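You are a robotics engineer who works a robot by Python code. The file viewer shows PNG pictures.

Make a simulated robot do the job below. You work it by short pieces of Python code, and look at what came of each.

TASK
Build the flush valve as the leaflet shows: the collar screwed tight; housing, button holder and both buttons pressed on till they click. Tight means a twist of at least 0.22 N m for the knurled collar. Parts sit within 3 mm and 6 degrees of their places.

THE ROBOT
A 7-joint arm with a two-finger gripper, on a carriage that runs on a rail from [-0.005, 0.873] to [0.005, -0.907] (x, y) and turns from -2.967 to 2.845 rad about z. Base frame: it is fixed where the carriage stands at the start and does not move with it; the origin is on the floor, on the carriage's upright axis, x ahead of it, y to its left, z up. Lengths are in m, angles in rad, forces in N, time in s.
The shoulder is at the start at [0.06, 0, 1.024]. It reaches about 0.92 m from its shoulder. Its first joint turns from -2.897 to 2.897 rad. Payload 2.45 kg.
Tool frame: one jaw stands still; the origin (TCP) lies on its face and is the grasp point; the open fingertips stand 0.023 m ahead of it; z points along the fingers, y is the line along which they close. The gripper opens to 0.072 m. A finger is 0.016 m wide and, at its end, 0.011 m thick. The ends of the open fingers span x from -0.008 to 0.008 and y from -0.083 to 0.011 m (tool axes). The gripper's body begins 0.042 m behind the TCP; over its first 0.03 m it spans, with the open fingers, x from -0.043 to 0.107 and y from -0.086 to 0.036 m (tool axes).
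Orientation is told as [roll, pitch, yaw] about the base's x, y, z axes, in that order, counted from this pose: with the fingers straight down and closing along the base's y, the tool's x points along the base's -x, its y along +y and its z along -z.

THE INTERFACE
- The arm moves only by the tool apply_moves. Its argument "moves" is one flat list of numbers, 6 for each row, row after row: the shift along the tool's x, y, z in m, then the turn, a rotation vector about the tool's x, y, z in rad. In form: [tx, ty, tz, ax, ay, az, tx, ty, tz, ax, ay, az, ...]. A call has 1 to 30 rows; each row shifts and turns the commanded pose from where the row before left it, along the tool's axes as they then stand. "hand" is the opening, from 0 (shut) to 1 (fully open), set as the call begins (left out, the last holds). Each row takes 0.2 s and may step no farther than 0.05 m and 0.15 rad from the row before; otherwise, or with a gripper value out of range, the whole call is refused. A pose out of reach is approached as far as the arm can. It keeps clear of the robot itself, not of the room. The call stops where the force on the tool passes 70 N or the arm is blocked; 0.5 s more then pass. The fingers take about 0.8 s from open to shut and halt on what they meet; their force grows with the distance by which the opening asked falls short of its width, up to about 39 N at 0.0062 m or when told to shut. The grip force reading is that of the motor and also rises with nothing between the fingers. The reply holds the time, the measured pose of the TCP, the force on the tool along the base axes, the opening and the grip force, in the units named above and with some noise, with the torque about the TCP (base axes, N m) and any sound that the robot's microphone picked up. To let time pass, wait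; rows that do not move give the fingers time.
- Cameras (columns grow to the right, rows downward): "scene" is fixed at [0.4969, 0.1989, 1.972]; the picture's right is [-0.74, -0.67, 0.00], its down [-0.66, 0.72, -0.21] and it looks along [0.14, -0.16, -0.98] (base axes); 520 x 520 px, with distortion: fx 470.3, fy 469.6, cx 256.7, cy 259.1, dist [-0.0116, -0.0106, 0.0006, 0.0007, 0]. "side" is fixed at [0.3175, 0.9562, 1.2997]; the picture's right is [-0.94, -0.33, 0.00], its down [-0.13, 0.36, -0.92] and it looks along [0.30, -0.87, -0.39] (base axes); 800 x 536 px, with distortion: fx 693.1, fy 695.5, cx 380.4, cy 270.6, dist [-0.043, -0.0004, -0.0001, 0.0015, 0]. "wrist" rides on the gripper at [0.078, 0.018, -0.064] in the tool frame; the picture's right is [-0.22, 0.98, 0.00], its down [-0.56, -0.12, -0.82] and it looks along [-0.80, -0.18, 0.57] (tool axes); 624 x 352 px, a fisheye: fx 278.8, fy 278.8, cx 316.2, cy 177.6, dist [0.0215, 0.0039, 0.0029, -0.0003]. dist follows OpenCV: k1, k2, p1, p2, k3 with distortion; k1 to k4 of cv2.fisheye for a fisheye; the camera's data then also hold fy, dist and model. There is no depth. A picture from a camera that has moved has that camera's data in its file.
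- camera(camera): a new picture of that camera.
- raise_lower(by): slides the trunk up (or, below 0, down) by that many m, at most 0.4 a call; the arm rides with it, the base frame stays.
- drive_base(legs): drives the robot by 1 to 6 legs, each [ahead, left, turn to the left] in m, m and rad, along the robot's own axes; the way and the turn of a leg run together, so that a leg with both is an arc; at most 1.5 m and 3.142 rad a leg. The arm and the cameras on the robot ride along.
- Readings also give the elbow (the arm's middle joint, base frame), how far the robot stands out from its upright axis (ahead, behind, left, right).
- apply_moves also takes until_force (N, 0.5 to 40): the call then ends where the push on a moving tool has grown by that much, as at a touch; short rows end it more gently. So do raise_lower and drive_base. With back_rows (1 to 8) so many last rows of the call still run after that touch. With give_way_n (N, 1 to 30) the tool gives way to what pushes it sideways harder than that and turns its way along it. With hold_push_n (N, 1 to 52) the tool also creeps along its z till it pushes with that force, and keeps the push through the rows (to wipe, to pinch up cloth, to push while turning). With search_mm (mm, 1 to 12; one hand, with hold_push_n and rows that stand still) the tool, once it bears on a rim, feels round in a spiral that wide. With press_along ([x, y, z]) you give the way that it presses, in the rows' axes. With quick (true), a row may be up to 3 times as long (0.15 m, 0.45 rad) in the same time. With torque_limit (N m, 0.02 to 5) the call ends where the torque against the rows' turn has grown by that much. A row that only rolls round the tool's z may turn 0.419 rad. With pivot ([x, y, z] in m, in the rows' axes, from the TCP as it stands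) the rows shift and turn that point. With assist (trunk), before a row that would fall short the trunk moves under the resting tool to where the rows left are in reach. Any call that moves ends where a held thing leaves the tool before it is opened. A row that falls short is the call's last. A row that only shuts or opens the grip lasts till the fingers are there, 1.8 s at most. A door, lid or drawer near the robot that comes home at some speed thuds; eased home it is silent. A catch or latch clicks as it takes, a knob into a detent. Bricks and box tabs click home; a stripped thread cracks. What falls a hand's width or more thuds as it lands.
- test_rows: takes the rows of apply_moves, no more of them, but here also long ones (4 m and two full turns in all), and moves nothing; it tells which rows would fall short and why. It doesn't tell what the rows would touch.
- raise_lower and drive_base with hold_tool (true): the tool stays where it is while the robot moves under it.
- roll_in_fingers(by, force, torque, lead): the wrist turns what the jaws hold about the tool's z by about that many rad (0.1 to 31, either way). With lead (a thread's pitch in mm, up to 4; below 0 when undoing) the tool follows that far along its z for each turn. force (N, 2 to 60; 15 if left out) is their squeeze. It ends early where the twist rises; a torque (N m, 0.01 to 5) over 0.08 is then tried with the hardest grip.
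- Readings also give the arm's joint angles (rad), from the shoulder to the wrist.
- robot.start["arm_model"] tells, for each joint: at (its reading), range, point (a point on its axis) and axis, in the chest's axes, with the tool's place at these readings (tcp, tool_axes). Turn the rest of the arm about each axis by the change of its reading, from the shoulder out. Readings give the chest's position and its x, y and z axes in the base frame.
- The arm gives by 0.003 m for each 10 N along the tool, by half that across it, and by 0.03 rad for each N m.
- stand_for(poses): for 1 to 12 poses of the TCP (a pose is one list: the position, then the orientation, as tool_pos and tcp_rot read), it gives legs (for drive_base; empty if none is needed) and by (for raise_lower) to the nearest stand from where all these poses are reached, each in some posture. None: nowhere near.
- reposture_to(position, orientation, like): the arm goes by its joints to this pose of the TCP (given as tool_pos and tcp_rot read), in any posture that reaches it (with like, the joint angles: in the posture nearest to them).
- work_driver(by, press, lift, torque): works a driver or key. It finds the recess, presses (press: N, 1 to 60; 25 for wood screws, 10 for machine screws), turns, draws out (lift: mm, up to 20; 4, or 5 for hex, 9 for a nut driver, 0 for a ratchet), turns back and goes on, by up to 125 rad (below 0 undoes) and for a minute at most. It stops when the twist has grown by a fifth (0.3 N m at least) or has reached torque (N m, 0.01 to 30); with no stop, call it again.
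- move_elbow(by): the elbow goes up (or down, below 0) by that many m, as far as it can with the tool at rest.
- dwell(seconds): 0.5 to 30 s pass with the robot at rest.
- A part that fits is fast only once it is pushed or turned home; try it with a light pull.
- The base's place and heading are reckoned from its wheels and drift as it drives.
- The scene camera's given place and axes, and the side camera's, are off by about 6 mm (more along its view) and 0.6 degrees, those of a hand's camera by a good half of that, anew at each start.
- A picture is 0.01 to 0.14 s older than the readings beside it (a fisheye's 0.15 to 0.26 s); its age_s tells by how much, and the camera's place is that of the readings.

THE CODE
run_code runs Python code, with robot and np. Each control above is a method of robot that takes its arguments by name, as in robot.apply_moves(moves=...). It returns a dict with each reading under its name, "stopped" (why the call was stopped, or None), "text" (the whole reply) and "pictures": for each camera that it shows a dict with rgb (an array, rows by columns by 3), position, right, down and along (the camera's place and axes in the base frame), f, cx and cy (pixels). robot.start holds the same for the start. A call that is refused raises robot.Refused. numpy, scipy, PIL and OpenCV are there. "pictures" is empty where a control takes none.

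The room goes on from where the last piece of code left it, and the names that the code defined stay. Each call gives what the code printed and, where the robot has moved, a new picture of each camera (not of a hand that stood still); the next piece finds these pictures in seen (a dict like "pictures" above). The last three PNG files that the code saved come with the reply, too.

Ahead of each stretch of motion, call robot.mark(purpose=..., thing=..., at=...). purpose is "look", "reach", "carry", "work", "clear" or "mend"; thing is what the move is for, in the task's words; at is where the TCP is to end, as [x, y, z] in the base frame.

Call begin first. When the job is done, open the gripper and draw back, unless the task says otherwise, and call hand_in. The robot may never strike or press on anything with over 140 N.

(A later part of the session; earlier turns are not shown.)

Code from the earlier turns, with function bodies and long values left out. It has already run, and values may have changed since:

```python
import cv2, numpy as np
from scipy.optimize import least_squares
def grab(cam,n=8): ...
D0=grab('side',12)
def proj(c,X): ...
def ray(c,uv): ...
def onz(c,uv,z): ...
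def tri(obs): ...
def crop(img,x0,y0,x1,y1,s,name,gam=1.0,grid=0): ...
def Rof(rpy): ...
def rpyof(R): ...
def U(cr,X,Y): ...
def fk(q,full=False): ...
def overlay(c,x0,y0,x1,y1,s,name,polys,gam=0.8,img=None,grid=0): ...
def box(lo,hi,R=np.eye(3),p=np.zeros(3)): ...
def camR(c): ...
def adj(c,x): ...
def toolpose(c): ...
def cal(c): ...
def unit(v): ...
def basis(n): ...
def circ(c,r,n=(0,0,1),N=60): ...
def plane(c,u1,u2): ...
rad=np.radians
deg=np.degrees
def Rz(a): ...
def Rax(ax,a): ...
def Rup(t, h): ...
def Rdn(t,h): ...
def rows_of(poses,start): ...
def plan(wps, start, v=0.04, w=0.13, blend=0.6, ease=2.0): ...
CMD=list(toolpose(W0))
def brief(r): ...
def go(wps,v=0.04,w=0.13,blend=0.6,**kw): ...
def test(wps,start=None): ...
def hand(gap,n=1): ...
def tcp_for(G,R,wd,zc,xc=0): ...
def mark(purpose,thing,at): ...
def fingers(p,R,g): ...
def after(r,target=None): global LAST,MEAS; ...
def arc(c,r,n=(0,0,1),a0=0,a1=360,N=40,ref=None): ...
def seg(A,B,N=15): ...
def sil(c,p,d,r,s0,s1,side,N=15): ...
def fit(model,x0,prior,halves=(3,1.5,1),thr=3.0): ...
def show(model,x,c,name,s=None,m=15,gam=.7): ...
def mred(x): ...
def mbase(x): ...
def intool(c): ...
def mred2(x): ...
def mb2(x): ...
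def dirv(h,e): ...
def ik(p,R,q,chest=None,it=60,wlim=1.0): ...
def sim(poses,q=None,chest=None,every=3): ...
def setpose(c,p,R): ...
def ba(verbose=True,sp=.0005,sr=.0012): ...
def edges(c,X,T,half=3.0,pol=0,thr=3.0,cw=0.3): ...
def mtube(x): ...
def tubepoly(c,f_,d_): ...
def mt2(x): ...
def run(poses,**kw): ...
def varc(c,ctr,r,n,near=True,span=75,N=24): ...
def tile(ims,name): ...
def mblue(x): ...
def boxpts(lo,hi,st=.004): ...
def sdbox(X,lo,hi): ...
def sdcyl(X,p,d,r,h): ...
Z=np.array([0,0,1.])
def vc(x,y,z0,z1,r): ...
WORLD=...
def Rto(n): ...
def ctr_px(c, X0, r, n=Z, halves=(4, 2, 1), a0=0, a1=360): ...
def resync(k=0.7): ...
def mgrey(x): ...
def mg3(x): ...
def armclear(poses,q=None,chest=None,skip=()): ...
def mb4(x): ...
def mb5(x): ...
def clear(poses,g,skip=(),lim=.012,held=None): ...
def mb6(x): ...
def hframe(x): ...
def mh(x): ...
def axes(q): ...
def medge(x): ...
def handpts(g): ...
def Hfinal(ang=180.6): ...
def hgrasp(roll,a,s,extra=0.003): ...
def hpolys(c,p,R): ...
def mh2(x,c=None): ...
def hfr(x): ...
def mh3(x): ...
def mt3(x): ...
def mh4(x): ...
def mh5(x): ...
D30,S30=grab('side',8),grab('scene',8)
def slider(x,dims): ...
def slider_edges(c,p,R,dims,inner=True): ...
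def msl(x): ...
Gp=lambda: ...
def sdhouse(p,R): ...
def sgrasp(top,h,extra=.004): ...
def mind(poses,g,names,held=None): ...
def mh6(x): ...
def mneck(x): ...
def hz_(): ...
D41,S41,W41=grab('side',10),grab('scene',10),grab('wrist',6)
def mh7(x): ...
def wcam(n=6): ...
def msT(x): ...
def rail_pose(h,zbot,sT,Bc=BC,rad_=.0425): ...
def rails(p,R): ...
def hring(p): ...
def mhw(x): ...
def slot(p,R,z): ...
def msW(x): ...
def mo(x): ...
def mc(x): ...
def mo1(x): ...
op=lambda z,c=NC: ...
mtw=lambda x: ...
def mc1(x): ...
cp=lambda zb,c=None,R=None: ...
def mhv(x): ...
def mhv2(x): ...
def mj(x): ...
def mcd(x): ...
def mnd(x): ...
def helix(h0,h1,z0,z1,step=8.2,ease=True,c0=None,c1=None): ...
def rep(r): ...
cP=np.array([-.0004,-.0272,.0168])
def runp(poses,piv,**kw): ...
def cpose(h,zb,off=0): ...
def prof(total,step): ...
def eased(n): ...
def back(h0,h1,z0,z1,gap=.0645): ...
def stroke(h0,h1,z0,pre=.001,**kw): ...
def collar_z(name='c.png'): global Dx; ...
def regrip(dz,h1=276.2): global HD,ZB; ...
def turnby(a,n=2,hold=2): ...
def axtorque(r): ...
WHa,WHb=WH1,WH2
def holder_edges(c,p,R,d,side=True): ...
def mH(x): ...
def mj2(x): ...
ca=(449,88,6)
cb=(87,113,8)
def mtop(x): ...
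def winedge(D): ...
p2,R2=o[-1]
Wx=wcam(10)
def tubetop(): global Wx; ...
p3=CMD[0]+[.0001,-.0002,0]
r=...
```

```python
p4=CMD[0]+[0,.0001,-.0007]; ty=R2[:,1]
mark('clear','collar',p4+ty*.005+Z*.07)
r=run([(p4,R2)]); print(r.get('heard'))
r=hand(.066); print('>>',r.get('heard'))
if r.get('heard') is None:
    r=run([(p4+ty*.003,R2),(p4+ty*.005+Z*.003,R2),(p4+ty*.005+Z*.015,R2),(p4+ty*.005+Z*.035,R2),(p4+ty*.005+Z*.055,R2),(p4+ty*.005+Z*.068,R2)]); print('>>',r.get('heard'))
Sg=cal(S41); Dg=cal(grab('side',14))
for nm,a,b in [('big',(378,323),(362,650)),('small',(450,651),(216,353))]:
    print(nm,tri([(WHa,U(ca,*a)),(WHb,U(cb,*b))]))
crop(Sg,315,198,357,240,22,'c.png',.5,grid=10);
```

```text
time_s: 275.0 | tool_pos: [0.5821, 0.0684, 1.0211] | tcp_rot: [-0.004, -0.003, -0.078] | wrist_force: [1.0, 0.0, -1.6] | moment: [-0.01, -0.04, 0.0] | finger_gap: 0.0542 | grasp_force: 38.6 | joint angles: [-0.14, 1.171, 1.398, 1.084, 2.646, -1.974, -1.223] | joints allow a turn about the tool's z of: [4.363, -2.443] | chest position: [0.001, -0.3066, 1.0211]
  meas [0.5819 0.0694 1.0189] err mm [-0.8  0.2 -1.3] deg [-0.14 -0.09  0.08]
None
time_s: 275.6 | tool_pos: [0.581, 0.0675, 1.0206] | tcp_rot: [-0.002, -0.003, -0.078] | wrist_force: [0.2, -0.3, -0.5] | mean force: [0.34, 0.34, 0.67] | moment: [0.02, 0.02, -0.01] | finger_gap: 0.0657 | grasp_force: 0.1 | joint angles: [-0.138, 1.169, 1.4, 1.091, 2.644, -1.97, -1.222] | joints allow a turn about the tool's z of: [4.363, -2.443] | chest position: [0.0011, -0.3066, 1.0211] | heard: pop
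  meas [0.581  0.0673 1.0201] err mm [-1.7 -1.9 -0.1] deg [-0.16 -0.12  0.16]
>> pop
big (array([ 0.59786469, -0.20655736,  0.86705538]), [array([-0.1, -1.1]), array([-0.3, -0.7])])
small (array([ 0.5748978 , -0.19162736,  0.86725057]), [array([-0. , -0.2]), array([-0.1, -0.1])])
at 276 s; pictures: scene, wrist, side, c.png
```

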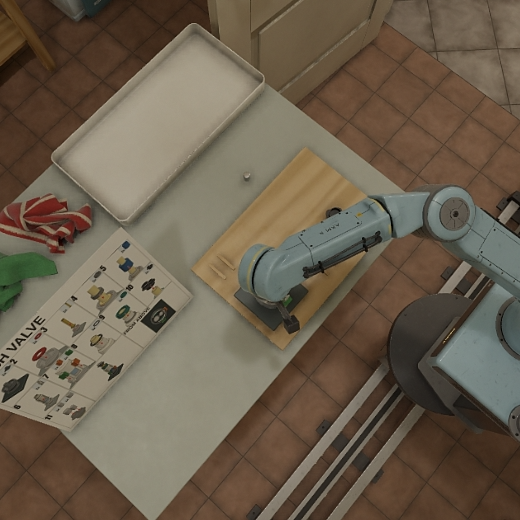

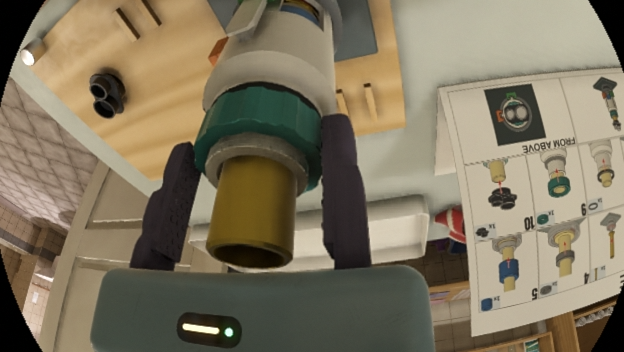

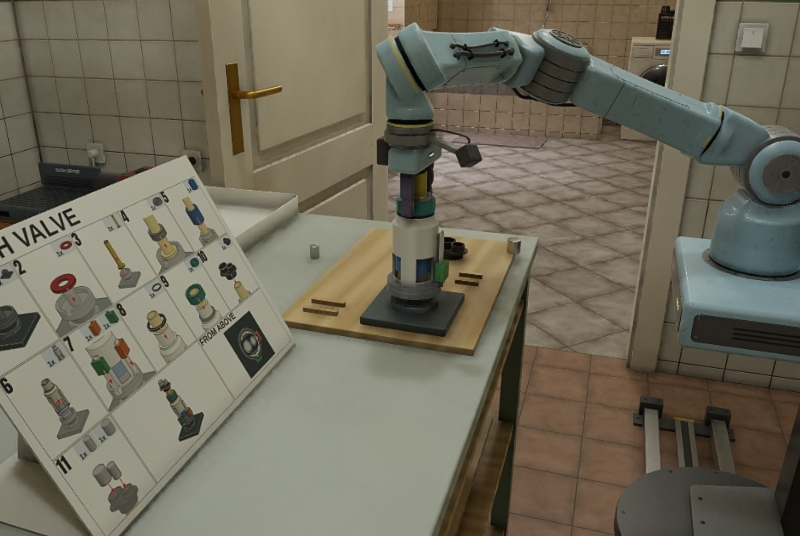

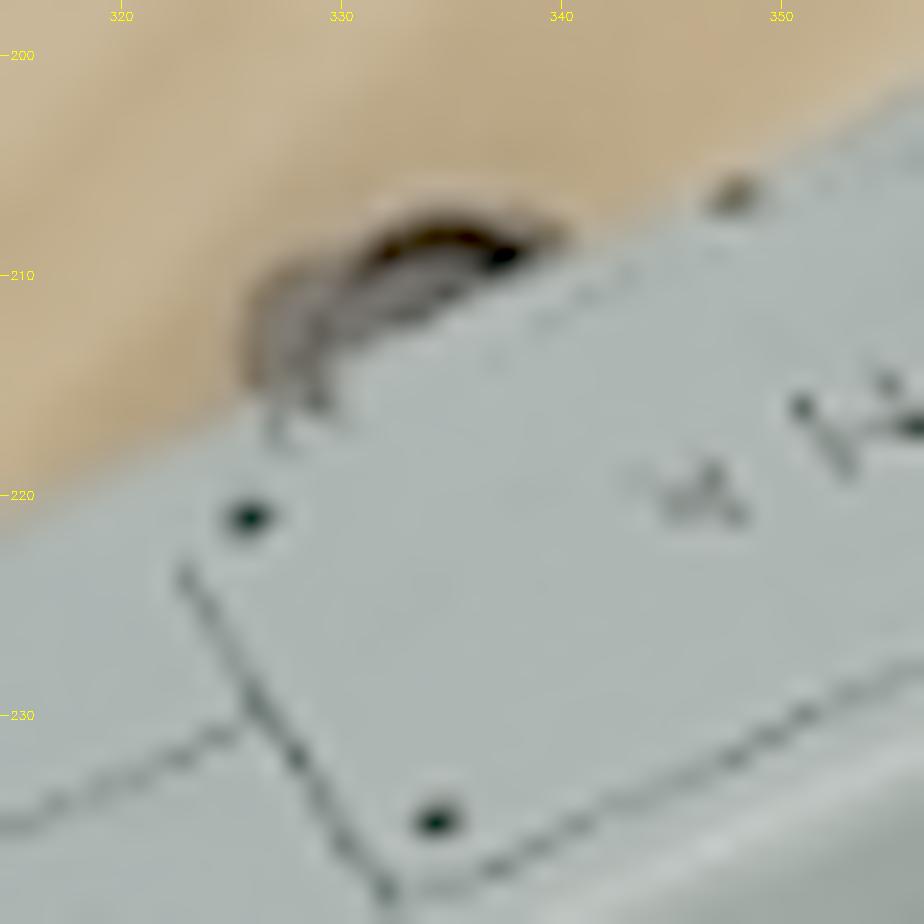

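```python
p0=CMD[0].copy(); pt=p0-ty*.004+Z*.0195
mark('mend','housing',pt-Z*.006)
r=run([(p0+ty*.003,R2),(p0+ty*.004+Z*.006,R2),(p0+ty*.004+Z*.015,R2),(p0+ty*.001+Z*.020,R2),(pt,R2),(pt,R2),(pt,R2)]); rep(r)
Wx=wcam(10); c0=p0+R2@cP
xj=fit(mj2,[c0[0],c0[1],.883],[.003,.003,.003],halves=(7,4,2,1)); at=R2.T@(xj+Z*.1295-CMD[0]); print('axis in tool',at)
Dx=cal(grab('side',14)); print('edge',winedge(Dx))
pt=CMD[0]+R2@[at[0]+.001,at[1]+.0246,0]; dz=at[2]-.0232
r=run([(pt,R2),(pt,R2)]+[(pt-Z*(dz+e),R2) for e in (-.002,-.0008,0,.0007,.0013,.0013,.0013)],hand=.0478/.072); rep(r)
```

```text
time_s: 277.1 | tool_pos: [0.5814, 0.0643, 1.0388] | tcp_rot: [-0.002, -0.003, -0.078] | wrist_force: [-0.1, -0.4, 0.8] | mean force: [-0.35, 0.18, -0.43] | moment: [0.0, 0.0, 0.03] | finger_gap: 0.0657 | grasp_force: 0.2 | joint angles: [-0.14, 1.138, 1.395, 1.068, 2.691, -2.002, -1.223] | joints allow a turn about the tool's z of: [4.363, -2.443] | chest position: [0.001, -0.3066, 1.0211]
  meas [0.5794 0.0662 1.0388] err mm [-3.   1.  -0.8] deg [-0.04 -0.12  0.07]
>> heard None F [-0.35  0.18 -0.43] M axis [-0.01 -0.01  0.04] bottom 1.0131 1.013 centre [0.5777 0.039 ] heading 175.5
fit [0.5827 0.0407 0.883 ] sd [0.0001 0.     0.0001] med px 0.23 n [33, 15, 15, 55]
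axis in tool [-0.00224667 -0.02433094  0.02717408]
edge (-0.18, 0.69)
time_s: 279.0 | tool_pos: [0.5819, 0.0632, 1.0361] | tcp_rot: [-0.002, -0.003, -0.078] | wrist_force: [-1.6, -2.2, 4.4] | mean force: [-2.06, -1.59, 4.56] | moment: [-0.01, 0.06, -0.01] | finger_gap: 0.0477 | grasp_force: 0.1 | joint angles: [-0.14, 1.145, 1.393, 1.063, 2.684, -2.0, -1.23] | joints allow a turn about the tool's z of: [4.363, -2.443] | chest position: [0.0007, -0.3069, 1.0212] | heard: snap
  meas [0.5828 0.0656 1.0372] err mm [-0.8  0.2  2.8] deg [-0.11 -0.11  0.13]
>> heard snap F [-2.06 -1.59  4.56] M axis [0.14 0.02 0.04] bottom 1.0114 1.0103 centre [0.5811 0.0384] heading 175.5
at 279 s; pictures: scene, wrist, side
```

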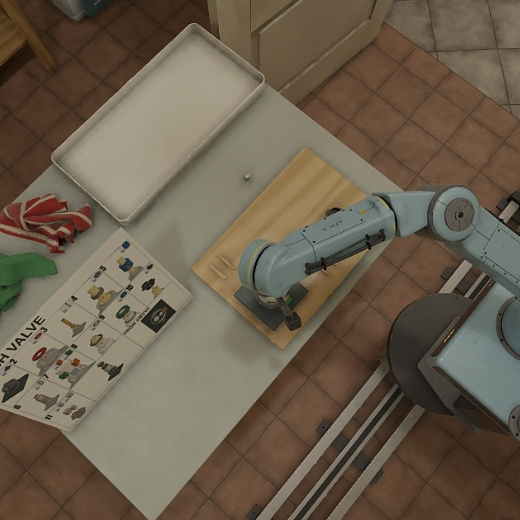

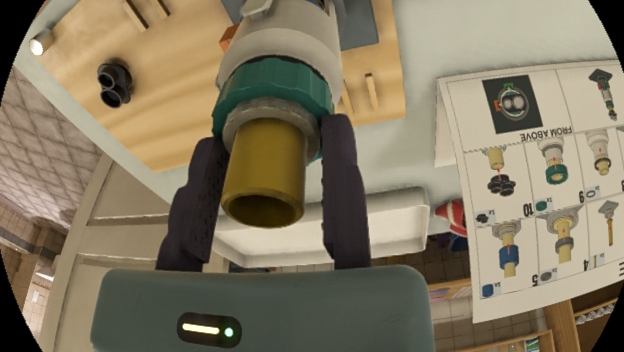

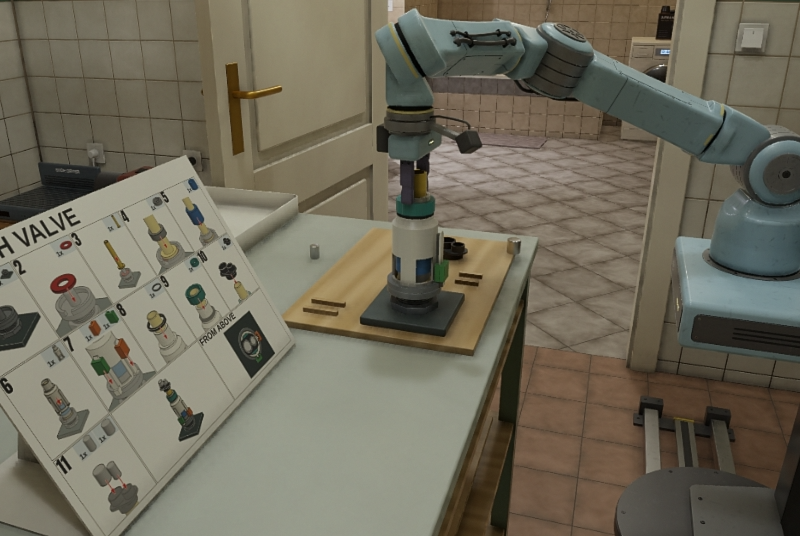

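```python
pl=CMD[0]+[-.0005,-.0004,0]
mark('clear','housing',pl+Z*.055)
r=run([(pl+Z*z,R2) for z in (.0003,.0012,.003,.009,.022,.040,.054)]); rep(r)
# which stored scene pictures show the holder free
for n in ['S0','S1','S4','S7','S9','S10','S11','S12','S13','S16','S18','S20','S22','S23','S24','S27','S28','S29','S30','S31','S32','S33','S34','S35','S36','S38']:
    im=globals()[n]['rgb'][200:240,320:355].astype(int); print(n,int(((im[...,2]-im[...,0])>3).sum()),end='; ')
```

```text
time_s: 280.9 | tool_pos: [0.5819, 0.0644, 1.0875] | tcp_rot: [-0.004, -0.003, -0.078] | wrist_force: [0.1, 0.7, -0.5] | moment: [0.04, -0.02, -0.02] | finger_gap: 0.0477 | grasp_force: 0.0 | joint angles: [-0.18, 1.084, 1.395, 0.948, 2.796, -2.129, -1.213] | joints allow a turn about the tool's z of: [4.189, -2.269] | chest position: [0.0029, -0.3062, 1.019]
  meas [0.5825 0.0647 1.087 ] err mm [-0.7 -0.3 -1.4] deg [-0.09 -0.05 -0.03]
>> heard None F [ 0.1  0.7 -0.5] M axis [ 0.01 -0.02 -0.02] bottom 1.0613 1.0617 centre [0.5807 0.0375] heading 175.4
S0 0; S1 305; S4 0; S7 0; S9 0; S10 0; S11 0; S12 0; S13 0; S16 0; S18 711; S20 0; S22 0; S23 0; S24 0; S27 0; S28 0; S29 0; S30 0; S31 0; S32 0; S33 0; S34 0; S35 0; S36 72; S38 943;
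at 281 s; pictures: scene, wrist, side
```

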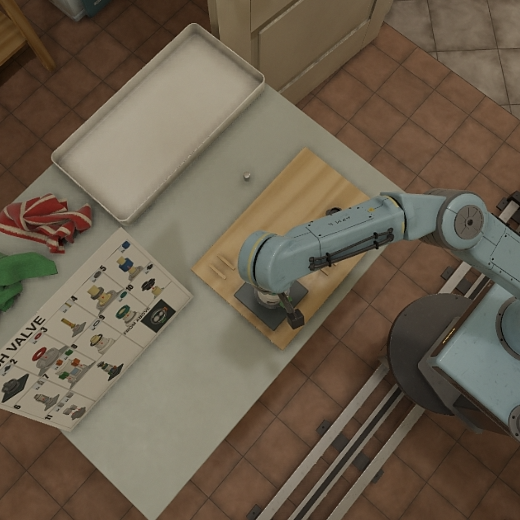

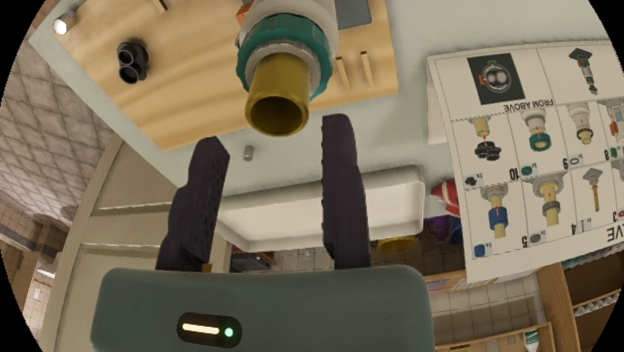

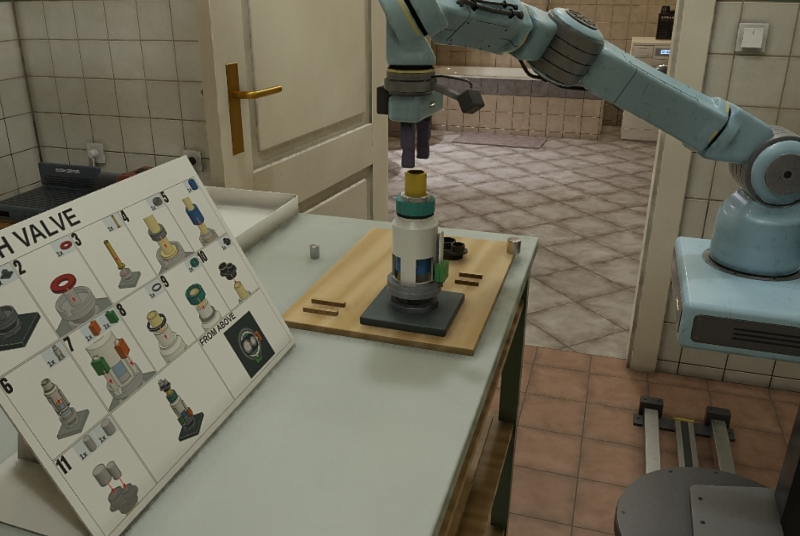

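```python
Sg=cal(S30); Sg['f32']=np.mean([globals()[n]['f32'] for n in ('S27','S28','S29','S30','S31','S32','S33')],0); Dg=cal(D0)
big=np.array([.592,-.2121,.8597]); sm=np.array([.5676,-.1958,.8597])
def offs(c,cr,a,b):
    s=least_squares(lambda o:np.r_[proj(c,big+o)[0]-U(cr,*a),proj(c,sm+o)[0]-U(cr,*b),o/.004],np.zeros(3),x_scale=.001); print(s.x.round(4),s.fun.round(1)); return s.x
oa=offs(WHa,ca,(383,323),(454,652)); ob=offs(WHb,cb,(362,650),(216,353))
def mH(x):
    R=Rz(deg(x[2])); d=x[9:]; p=np.r_[x[:2],.8314]
    o=holder_edges(WHa,p+x[3:6],R,d)+holder_edges(WHb,p+x[6:9],R,d)
    L_,W_,zp=d[:3]; L=lambda *v:p+R@np.array(v)
    o+=[(WHa,seg(L(L_/2,-.008,zp-.001)+x[3:6],L(L_/2,.008,zp-.001)+x[3:6])),(Sg,seg(L(-L_/2,-.008,zp-.002),L(-L_/2,.008,zp-.002))),(Sg,seg(L(-.02,W_/2,zp-.002),L(.02,W_/2,zp-.002))),(Sg,arc(L(d[4],0,d[9]),d[6]+d[8],Z,-100,20,20,R[:,0])),(Dg,arc(L(d[5],0,d[9]),d[7],Z,20,180,20,[1,0,0])),(Dg,arc(L(d[4],0,d[9]),d[6],Z,20,180,20,[1,0,0])),(Dg,arc(L(0,0,0),d[10],Z,30,170,20,[1,0,0]))]
    return o
x0=np.r_[.5816,-.2052,rad(-33.7),oa,ob,.060,.040,.0155,.003,.0125,-.0168,.0138,.0096,.0024,.0283,.019]
xH=fit(mH,x0,[.002,.002,.03]+[.002]*6+[.003,.003,.002,.001,.002,.002,.001,.001,.0003,.001,.002],halves=(1.5,1.2,1,1),thr=1.5)
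show(mH,xH,WHa,'a.png',s=6,gam=.5); show(mH,xH,WHb,'b.png',s=8,gam=.5); a=show(mH,xH,Sg,None,s=10,gam=.5); b=show(mH,xH,Dg,None,s=10,gam=.5); tile([a,b],'c.png'); print(deg(xH[2]))
```

```text
[ 0.0005  0.0022 -0.002 ] [ 0.4 -0.3 -0.3  0.2  0.1  0.6 -0.5]
[-0.0001 -0.0001  0.0002] [-0.2  0.1  0.2 -0.1 -0.  -0.   0.1]
fit [ 0.5804 -0.2038 -0.5872  0.0019  0.0015 -0.0013  0.0015 -0.0013  0.0001  0.0611  0.0411  0.018   0.003   0.0127 -0.0163  0.0141  0.0102  0.0021  0.0297  0.0194] sd [0.0002 0.0003 0.0014 0.0004 0.0004 0.0008 0.0007 0.0006 0.0008 0.0003 0.0003 0.0002 0.001  0.0002 0.0003 0.0001 0.0001 0.     0.0002 0.0002] med px 0.11 n [36, 30, 33, 29, 19, 20, 14, 11, 0, 25, 21, 34, 28, 19, 20, 15, 11, 15, 15, 15, 13, 20, 20, 18, 20]
a.png (449, 88, 6)
b.png (87, 118, 8)
None (310, 192, 10)
None (424, 224, 10)
-33.642739166524294
at 281 s; pictures: a.png, b.png, c.png
```

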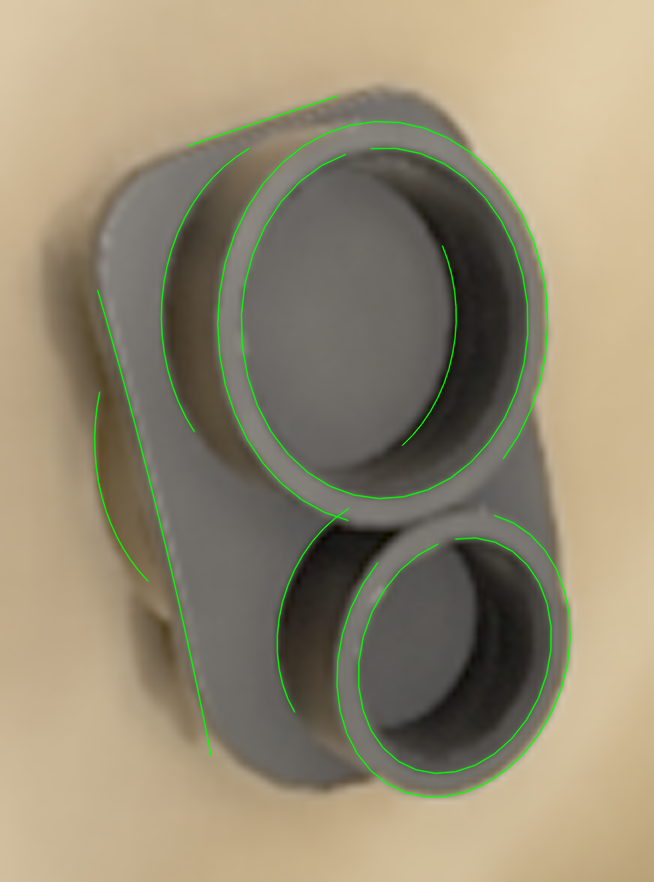

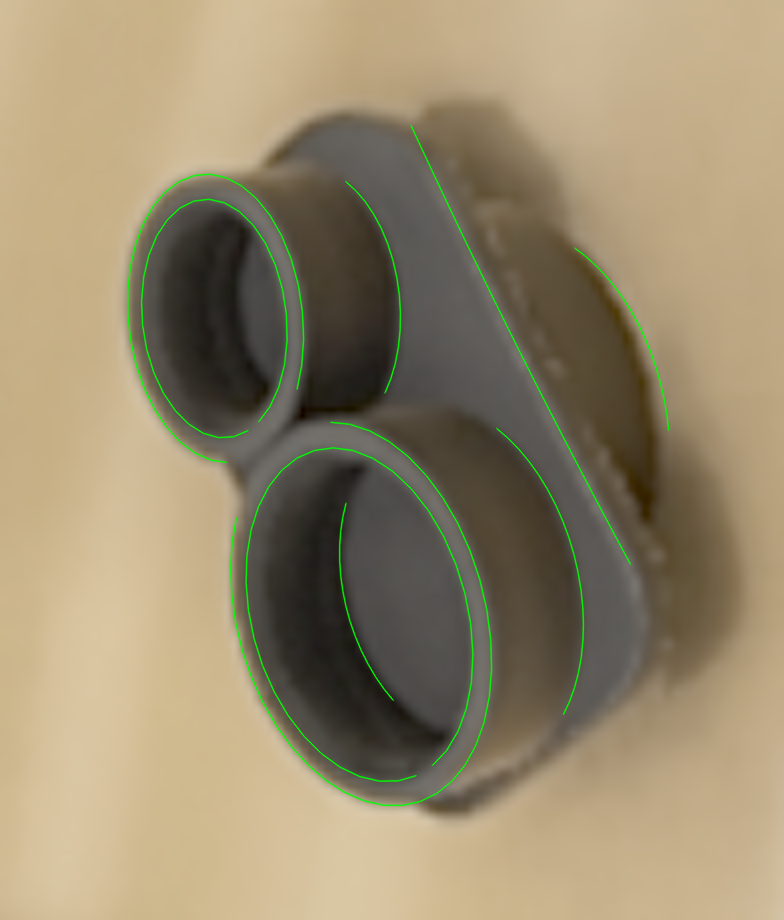

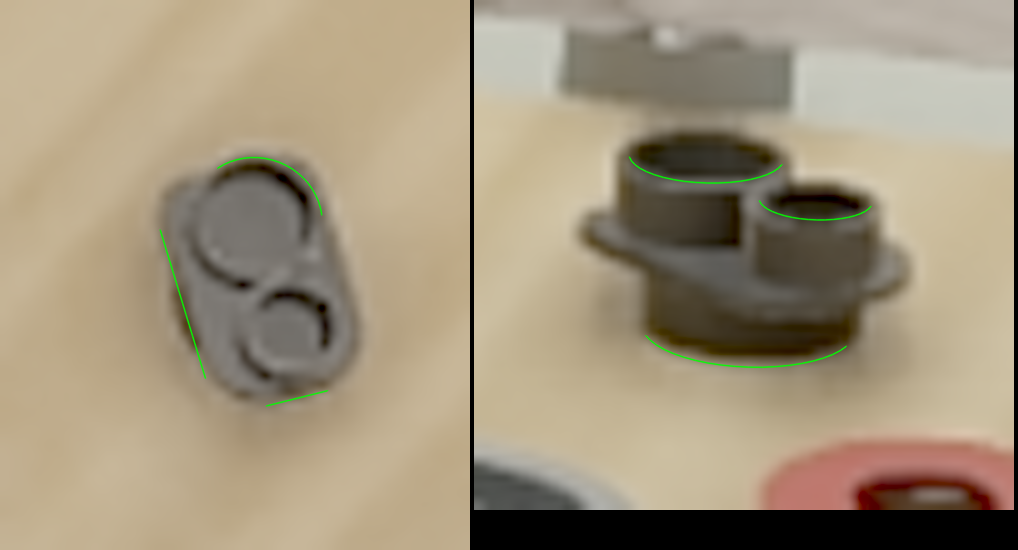

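```python
dH=np.array([.060,.0405,.016,.004,.0125,-.0165,.0141,.0102,.0021,.028,.019])
HB=np.array([.5815,-.2045,.8314]); hH=146.4; Rk=Rup(0,hH)
def hgrasp(HB,R,extra): return HB+Z*.0296+R[:,1]*(.020+extra)
pk=hgrasp(HB,Rk,.0015); hov=hgrasp(HB,Rk,.005)+Z*.034
wps=[(np.array([.588,-.03,1.09]),Rup(0,167)),(np.array([.595,-.17,.98]),Rup(0,150)),(hov+Z*.02,Rk),(hov,Rk,.02)]
poses=plan(wps,CMD,.04,.13,.6)+[(hov,Rk)]
clear(poses,.052,lim=.03); armclear(poses); sim(poses,every=5)
mark('reach','button holder',pk)
r=run(poses,hand=.052/.072); print(r.get('heard'))
def mH1(x): return holder_edges(Wx,x[:3],Rz(deg(x[3])),dH,side=False)
Wx=wcam(8); overlay(Wx,190,20,370,180,6,'a.png',[X for c,(X,T) in mH1(np.r_[HB,rad(-33.6)])],.5);
```

```text
{'fix-tube': (14.6, 0), 'mov-tube': (27.9, 0), 'fix-holder': (12.0, 11), 'mov-holder': (12.0, 11)} 13
arm {} [ 0.5   1.42  1.56  1.67  2.32 -1.88 -0.79]
0 [-0.14  1.1   1.46  0.98  2.78 -2.17 -1.16] err 0.0 dq 0.06 elbow [0.41 0.09 0.18]
5 [ 0.32  1.2   1.62  1.46  2.62 -2.04 -0.9 ] err 0.0 dq 0.08 elbow [ 0.43 -0.08  0.15]
10 [ 0.5   1.41  1.57  1.67  2.33 -1.88 -0.79] err 0.0 dq 0.04 elbow [ 0.43 -0.16  0.06]
12 [ 0.5   1.42  1.56  1.67  2.32 -1.88 -0.79] err 0.0 dq 0.0 elbow [ 0.43 -0.16  0.06]
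time_s: 283.8 | tool_pos: [0.5946, -0.1848, 0.8949] | tcp_rot: [-0.002, -0.003, -0.584] | wrist_force: [-0.4, -0.2, -0.4] | moment: [0.0, 0.01, 0.0] | finger_gap: 0.0516 | grasp_force: 0.0 | joint angles: [0.483, 1.255, 1.367, 1.677, 2.347, -1.607, -0.956] | joints allow a turn about the tool's z of: [4.538, -2.793] | chest position: [0.0018, -0.3061, 1.0192]
  meas [ 0.5934 -0.1839  0.8944] err mm [-2.  -0.2 -0.6] deg [-0.21 -0.04  0.12]
None
at 284 s; pictures: scene, wrist, side, a.png
```

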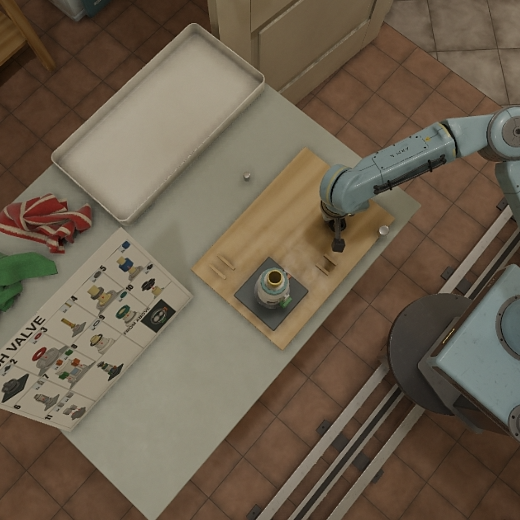

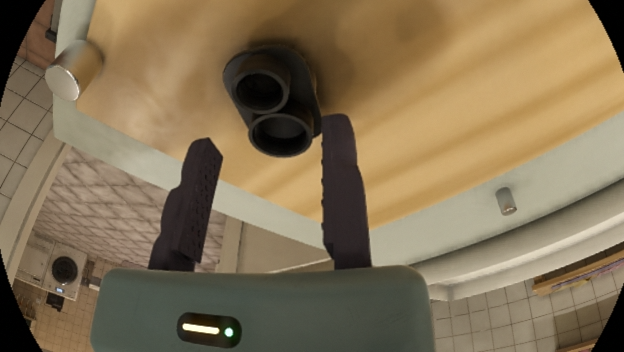

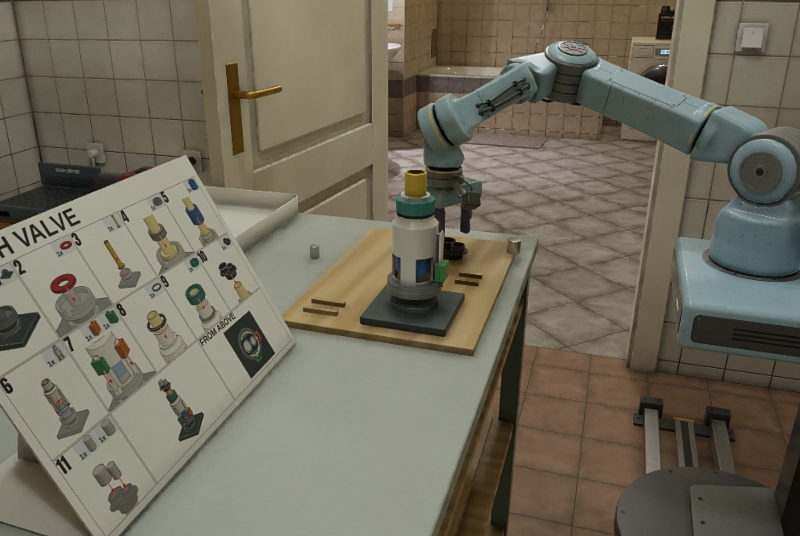

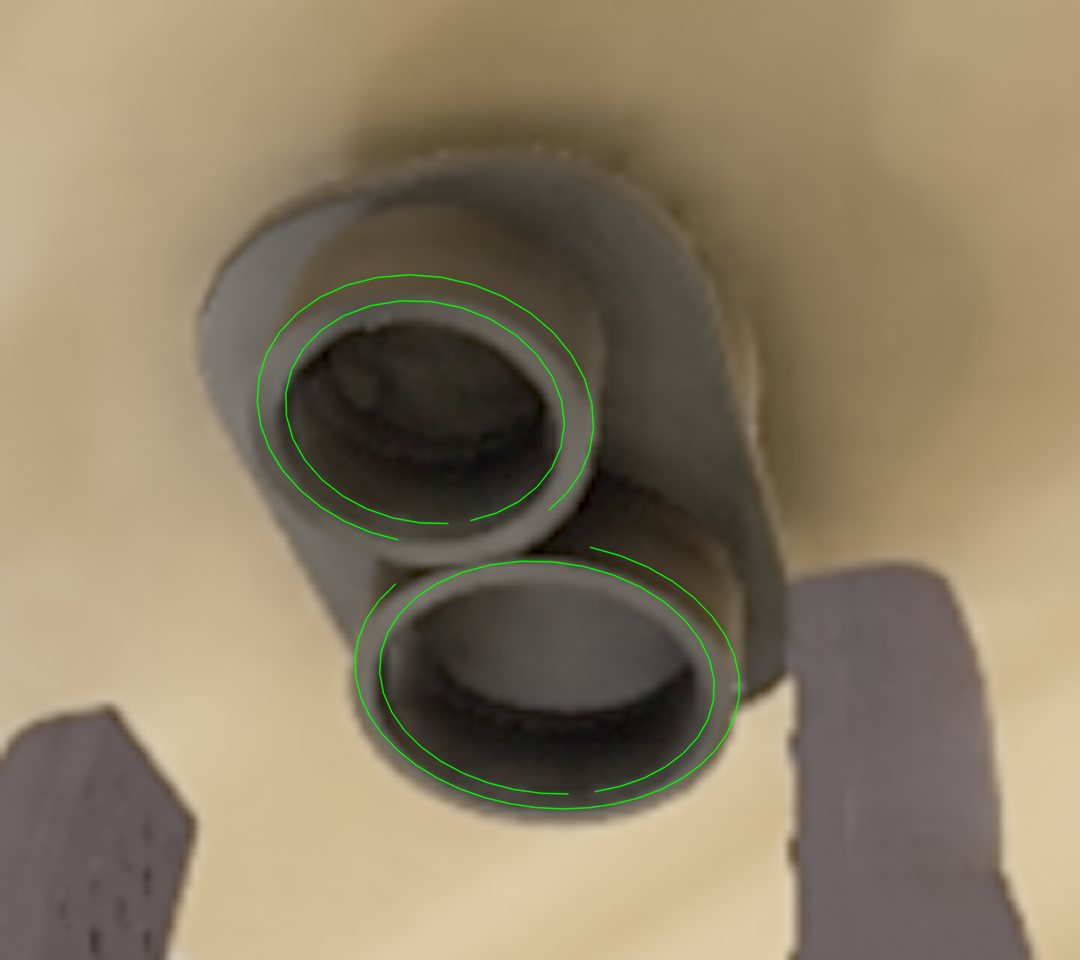

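```python
WB1=Wx
cr=(190,20,6)
def hinit(c,uvb,uvs,x0,sz=.0007):
    f=lambda x:np.r_[proj(c,x[:3]+Rz(deg(x[3]))@[dH[4],0,dH[9]])[0]-uvb,proj(c,x[:3]+Rz(deg(x[3]))@[dH[5],0,dH[9]])[0]-uvs,(x[2]-x0[2])/sz]
    return least_squares(f,x0,x_scale=[.001,.001,.001,.02]).x
x=hinit(Wx,U(cr,540,694),U(cr,419,431),np.r_[HB+Z*.0005,rad(-33.6)]); print(x)
x=fit(mH1,x,[.002,.002,.0005,.03],halves=(1.5,1),thr=1.5); show(mH1,x,Wx,'b.png',gam=.5); print(deg(x[3]))
hH=180+deg(x[3]); assert abs(hH-146.4)<3
Rk=Rup(0,hH); HB=np.r_[x[:2],.8318]+Rk[:,1]*.0006
pk=hgrasp(HB,Rk,.0015)
r=run(plan([(pk+Rk[:,1]*.002+Z*.001,Rk)],CMD,.015,.13,.5)+[(pk,Rk)]); print(r.get('heard'))
if not r['stopped'] and abs(r['wrist_force'][2])<3:
    r=hand(.0355); print(r.get('heard'))
    Wx=wcam(8); x=fit(mH1,np.r_[HB+Rk[:,1]*.001,x[3]],[.002,.002,.001,.03],halves=(2.5,1.5,1),thr=1.5); show(mH1,x,Wx,'a.png',gam=.5,m=35); hT=Rk.T@(x[:3]-CMD[0]); print(hT,deg(x[3])+180-hH)
```

```text
[ 0.58166718 -0.20536933  0.83183216 -0.59067691]
fit [ 0.5815 -0.2049  0.8333 -0.5865] sd [0.0001 0.0001 0.0001 0.0019] med px 0.13 n [31, 30, 34, 26]
b.png (215, 53, 8)
-33.605099134520835
time_s: 285.2 | tool_pos: [0.5932, -0.1861, 0.8619] | tcp_rot: [0.0, -0.005, -0.584] | wrist_force: [-0.1, 0.6, -0.1] | moment: [-0.01, 0.0, -0.02] | finger_gap: 0.0516 | grasp_force: 0.0 | joint angles: [0.482, 1.316, 1.346, 1.689, 2.269, -1.58, -0.946] | joints allow a turn about the tool's z of: [4.712, -2.793] | chest position: [0.0011, -0.3067, 1.0197]
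  meas [ 0.5938 -0.1864  0.8619] err mm [-0.   0.1  0.5] deg [-0.1  -0.02  0.03]
None
time_s: 286.3 | tool_pos: [0.5929, -0.1874, 0.8618] | tcp_rot: [0.0, -0.003, -0.584] | wrist_force: [0.3, -0.2, 0.8] | mean force: [-0.01, -0.05, 0.45] | moment: [-0.05, 0.01, -0.03] | finger_gap: 0.0413 | grasp_force: 38.5 | joint angles: [0.483, 1.314, 1.346, 1.689, 2.271, -1.58, -0.948] | joints allow a turn about the tool's z of: [4.712, -2.793] | chest position: [0.001, -0.3066, 1.0196]
  meas [ 0.5924 -0.1869  0.8618] err mm [-1.4 -0.4  0.4] deg [-0.04  0.07  0.14]
None
fit [ 0.5815 -0.2036  0.8321 -0.5816] sd [0.0001 0.0001 0.0001 0.0018] med px 0.17 n [27, 27, 35, 24]
a.png (185, 85, 5)
[ 0.00070919 -0.02105663  0.02930068] 0.281561803320443
at 286 s; pictures: scene, wrist, side, b.png, a.png
```

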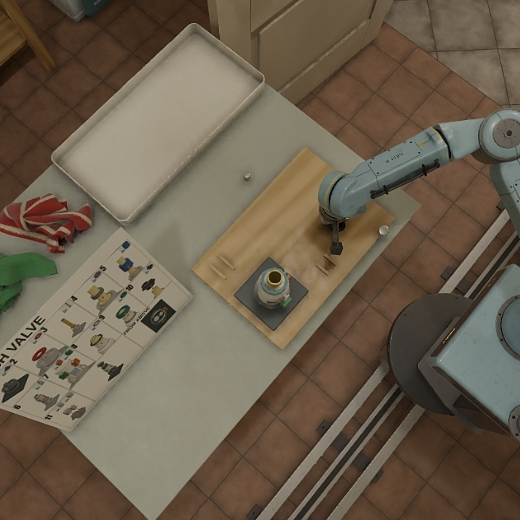

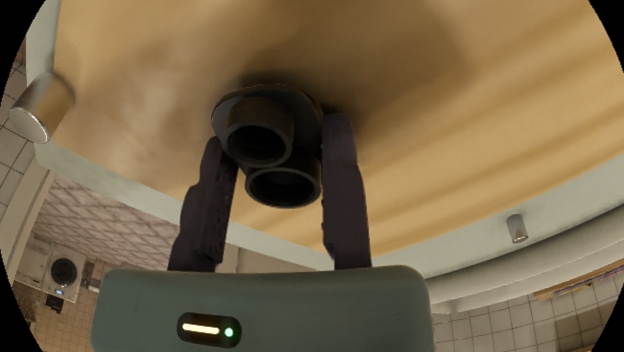

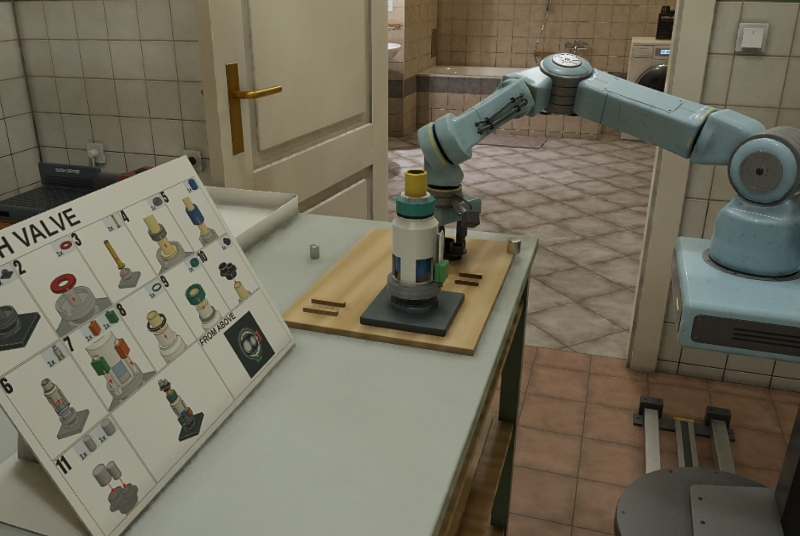

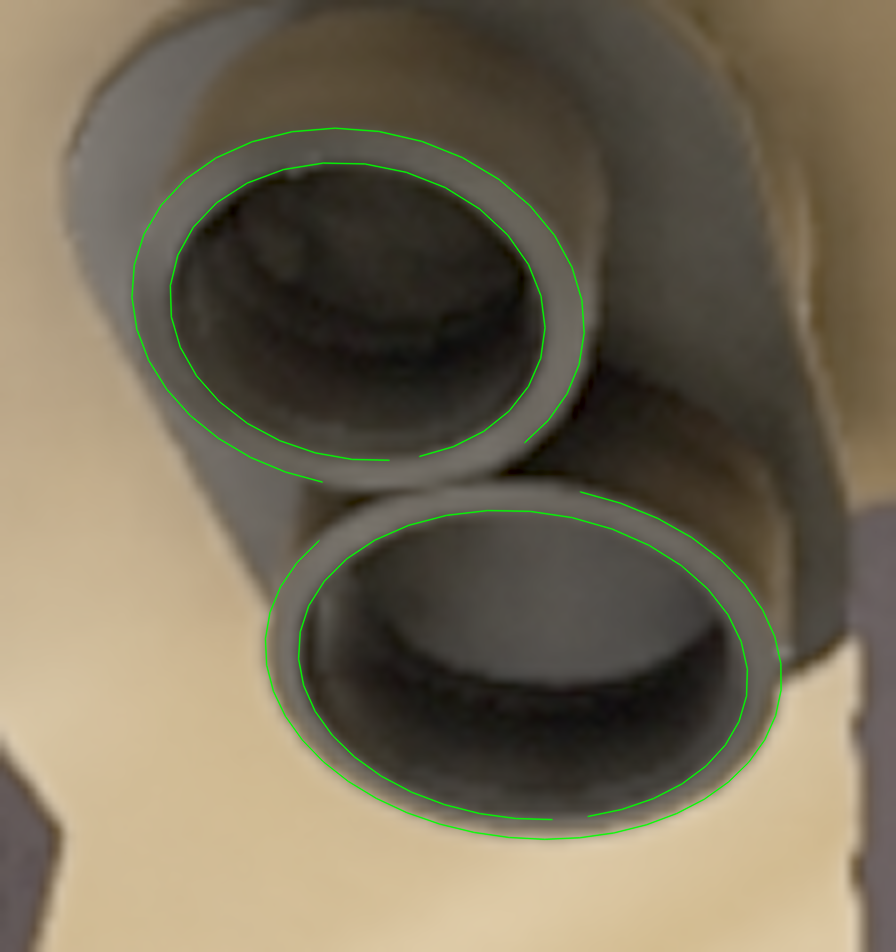

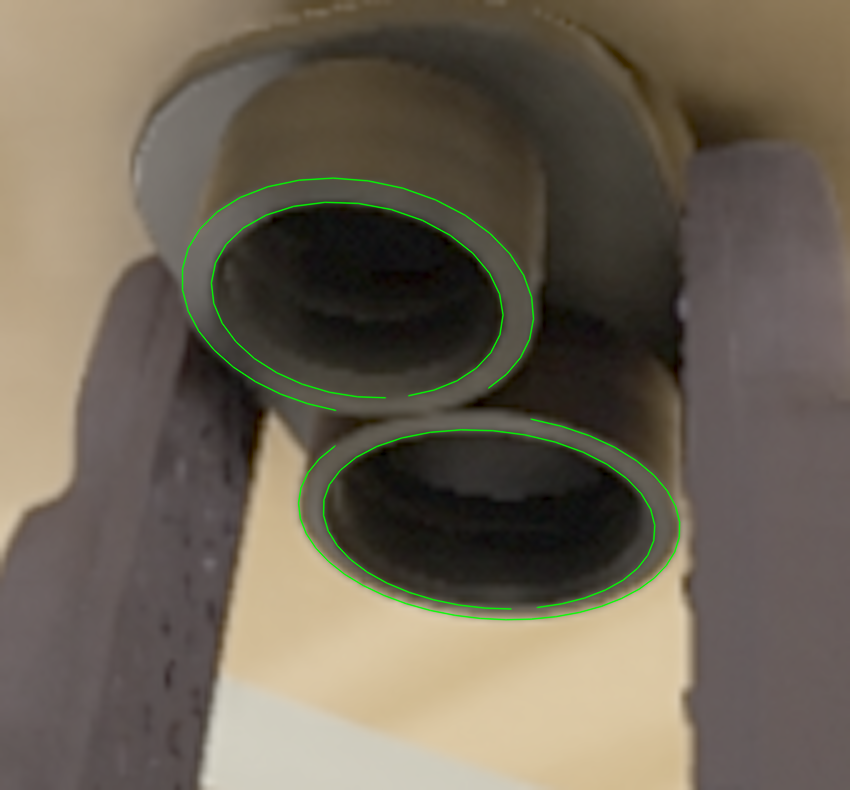

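```python
Dm=dict(Dg); 
def msl(x):
    p=np.array([x[0],-.2045,.8314]); k=Rz(-33.6)[:,0]
    return [(Dg,sil(Dg,p+k*x[1],Z,x[2],.002,.007,s_,8)) for s_ in (1,-1)]+[(Dg,sil(Dg,p+k*.0125,Z,.0162+x[3],.019,.026,-1,8)),(Dg,sil(Dg,p-k*.0165,Z,.0123+x[3],.021,.026,1,8))]
print(fit(msl,[.5812,0,.0195,0],[.002,.002,.002,.001],halves=(2,1)))
hP=270.2; Rp=Rup(0,hP); hT=np.array([.0005,-.0210,.0297]); TC=np.array([.5812,.0420,0])
hp=lambda zb,c=None:(TC if c is None else c)+Z*zb-Rp@hT
heldH=np.r_[boxpts([-.03,-.02,-.028],[.03,.02,-.012],.004),circ([0,0,0],.02)]+hT
WORLD.pop('holder',None)
wps=[(CMD[0]+Z*.035,Rk,.025),(np.array([.585,-.17,.98]),Rup(0,185)),(np.array([.57,-.09,1.09]),Rup(0,228)),(hp(1.08)+[0,-.01,0],Rup(0,266)),(hp(1.066),Rp,.015),(hp(1.056),Rp,.008)]
poses=plan(wps,CMD,.04,.14,.6)+[(hp(1.056),Rp)]*2
clear(poses,.0413,held=heldH,lim=.03); armclear(poses); sim(poses,every=5); test(poses)
```

```text
fit [ 0.581  -0.0017  0.0203  0.0002] sd [0.0001 0.0003 0.0002 0.0001] med px 0.02 n [7, 8, 8, 8]
[ 0.58100449 -0.00169026  0.02027341  0.00016881]
{'fix-table': (25.6, 0), 'fix-board': (14.0, 0), 'mov-table': (25.6, 0), 'mov-board': (14.0, 0), 'held-table': (18.9, 0), 'held-board': (7.3, 0), 'held-tube': (6.1, 20), 'fix-tube': (12.5, 20), 'mov-tube': (13.4, 20)} 23
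arm {} [-0.08  1.24  1.77  1.14  2.72 -2.41 -2.51]
0 [ 0.49  1.3   1.35  1.68  2.29 -1.59 -0.95] err 0.0 dq 0.02 elbow [ 0.43 -0.15  0.1 ]
5 [ 0.49  1.24  1.52  1.65  2.47 -1.81 -1.35] err 0.0 dq 0.1 elbow [ 0.42 -0.15  0.13]
10 [ 0.35  1.18  1.69  1.5   2.68 -2.12 -1.81] err 0.0 dq 0.09 elbow [ 0.42 -0.09  0.16]
15 [ 0.05  1.18  1.76  1.23  2.78 -2.37 -2.27] err 0.0 dq 0.1 elbow [0.43 0.02 0.16]
20 [-0.08  1.24  1.78  1.14  2.72 -2.42 -2.51] err 0.0 dq 0.01 elbow [0.44 0.07 0.14]
22 [-0.08  1.24  1.77  1.14  2.72 -2.41 -2.51] err 0.0 dq 0.0 elbow [0.44 0.07 0.14]
every row is in reach
at 286 s; pictures: scene, wrist, side
```

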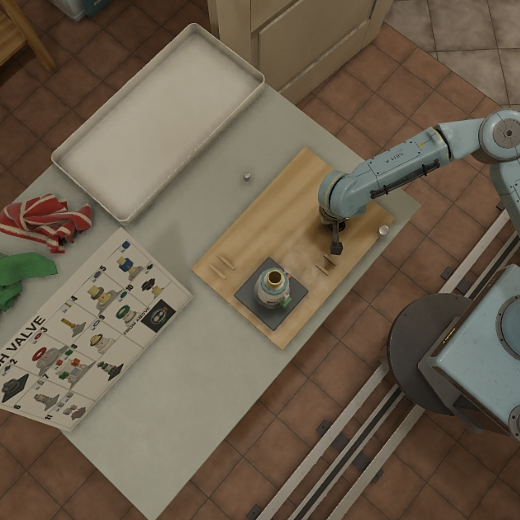

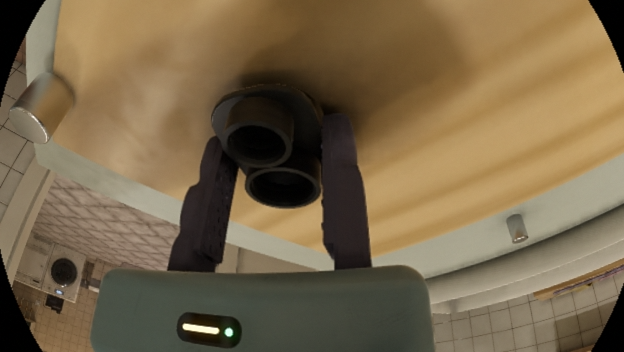

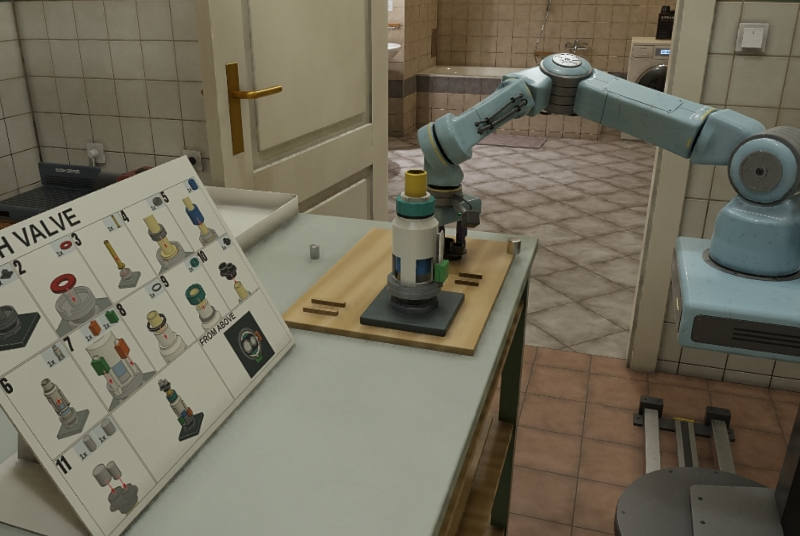

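```python
hs=np.array([deg(np.arctan2(R[1,0],R[0,0]))%360 for p,R in poses]); k=int(np.argmin(abs(hs-205)))
mark('carry','button holder',hp(1.0394))
r=run(poses[:k+1]); Dm=cal(grab('side',20)); Cm=[CMD[0].copy(),CMD[1].copy()]; Mm=MEAS
hT=np.array([.0022,-.0210,.0297])
rest=[(p+R@np.array([-.0017,0,0])*min(1,(i+1)/5),R) for i,(p,R) in enumerate(poses[k+1:])]
r=run(rest); print(r.get('heard'))
pm=Mm[0]+Mm[1]@[.0005,-.0207,.0297]; km=-Mm[1][:,0]
def msl(x):
    p=pm+[x[0],0,x[4]]; k=km
    return [(Dm,sil(Dm,p+k*x[1],Z,x[2],.002,.008,s_,8)) for s_ in (1,-1)]+[(Dm,sil(Dm,p+k*.0125,Z,.0162+x[3],.019,.026,-1,8)),(Dm,sil(Dm,p-k*.0165,Z,.0123+x[3],.020,.026,1,8)),(Dm,arc(p+k*x[1],x[2],Z,40,160,20,[1,0,0]))]
x=fit(msl,[0,-.001,.0203,0,0],[.003,.002,.001,.001,.003],halves=(3,2,1)); show(msl,x,Dm,'a.png',s=14,m=20,gam=.6)
Wx=wcam(10); Dx=cal(grab('side',20)); crop(Wx,180,0,380,210,5,'b.png',.6); crop(Dx,375,130,465,220,11,'c.png',.6);
```

```text
time_s: 288.8 | tool_pos: [0.5772, -0.1312, 1.0331] | tcp_rot: [-0.003, 0.002, 0.462] | wrist_force: [-0.6, -0.4, 0.1] | moment: [0.01, -0.01, -0.01] | finger_gap: 0.0406 | grasp_force: 38.0 | joint angles: [0.391, 1.189, 1.651, 1.553, 2.63, -2.032, -1.735] | joints allow a turn about the tool's z of: [5.236, -1.92] | chest position: [0.0012, -0.3067, 1.0197]
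  meas [ 0.5774 -0.1311  1.0315] err mm [-0.2 -0.9 -3.2] deg [-0.18 -0.04 -0.12]
time_s: 291.5 | tool_pos: [0.5601, 0.0436, 1.0847] | tcp_rot: [-0.001, -0.001, 1.578] | wrist_force: [-0.4, 0.3, 0.7] | mean force: [0.18, -0.07, -0.23] | moment: [-0.03, 0.0, -0.02] | finger_gap: 0.0406 | grasp_force: 38.5 | joint angles: [-0.086, 1.264, 1.813, 1.15, 2.719, -2.463, -2.461] | joints allow a turn about the tool's z of: [5.934, -0.873] | chest position: [0.001, -0.3067, 1.0196]
  meas [0.5595 0.0439 1.0861] err mm [-0.7 -0.2  0.4] deg [-0.04 -0.09  0.07]
None
fit [-0.0007 -0.0015  0.0207 -0.0001  0.0008] sd [0.0001 0.0002 0.0001 0.0001 0.0002] med px 0.07 n [8, 8, 8, 8, 20]
a.png (407, 136, 14)
at 292 s; pictures: scene, wrist, side, a.png, b.png, c.png
```

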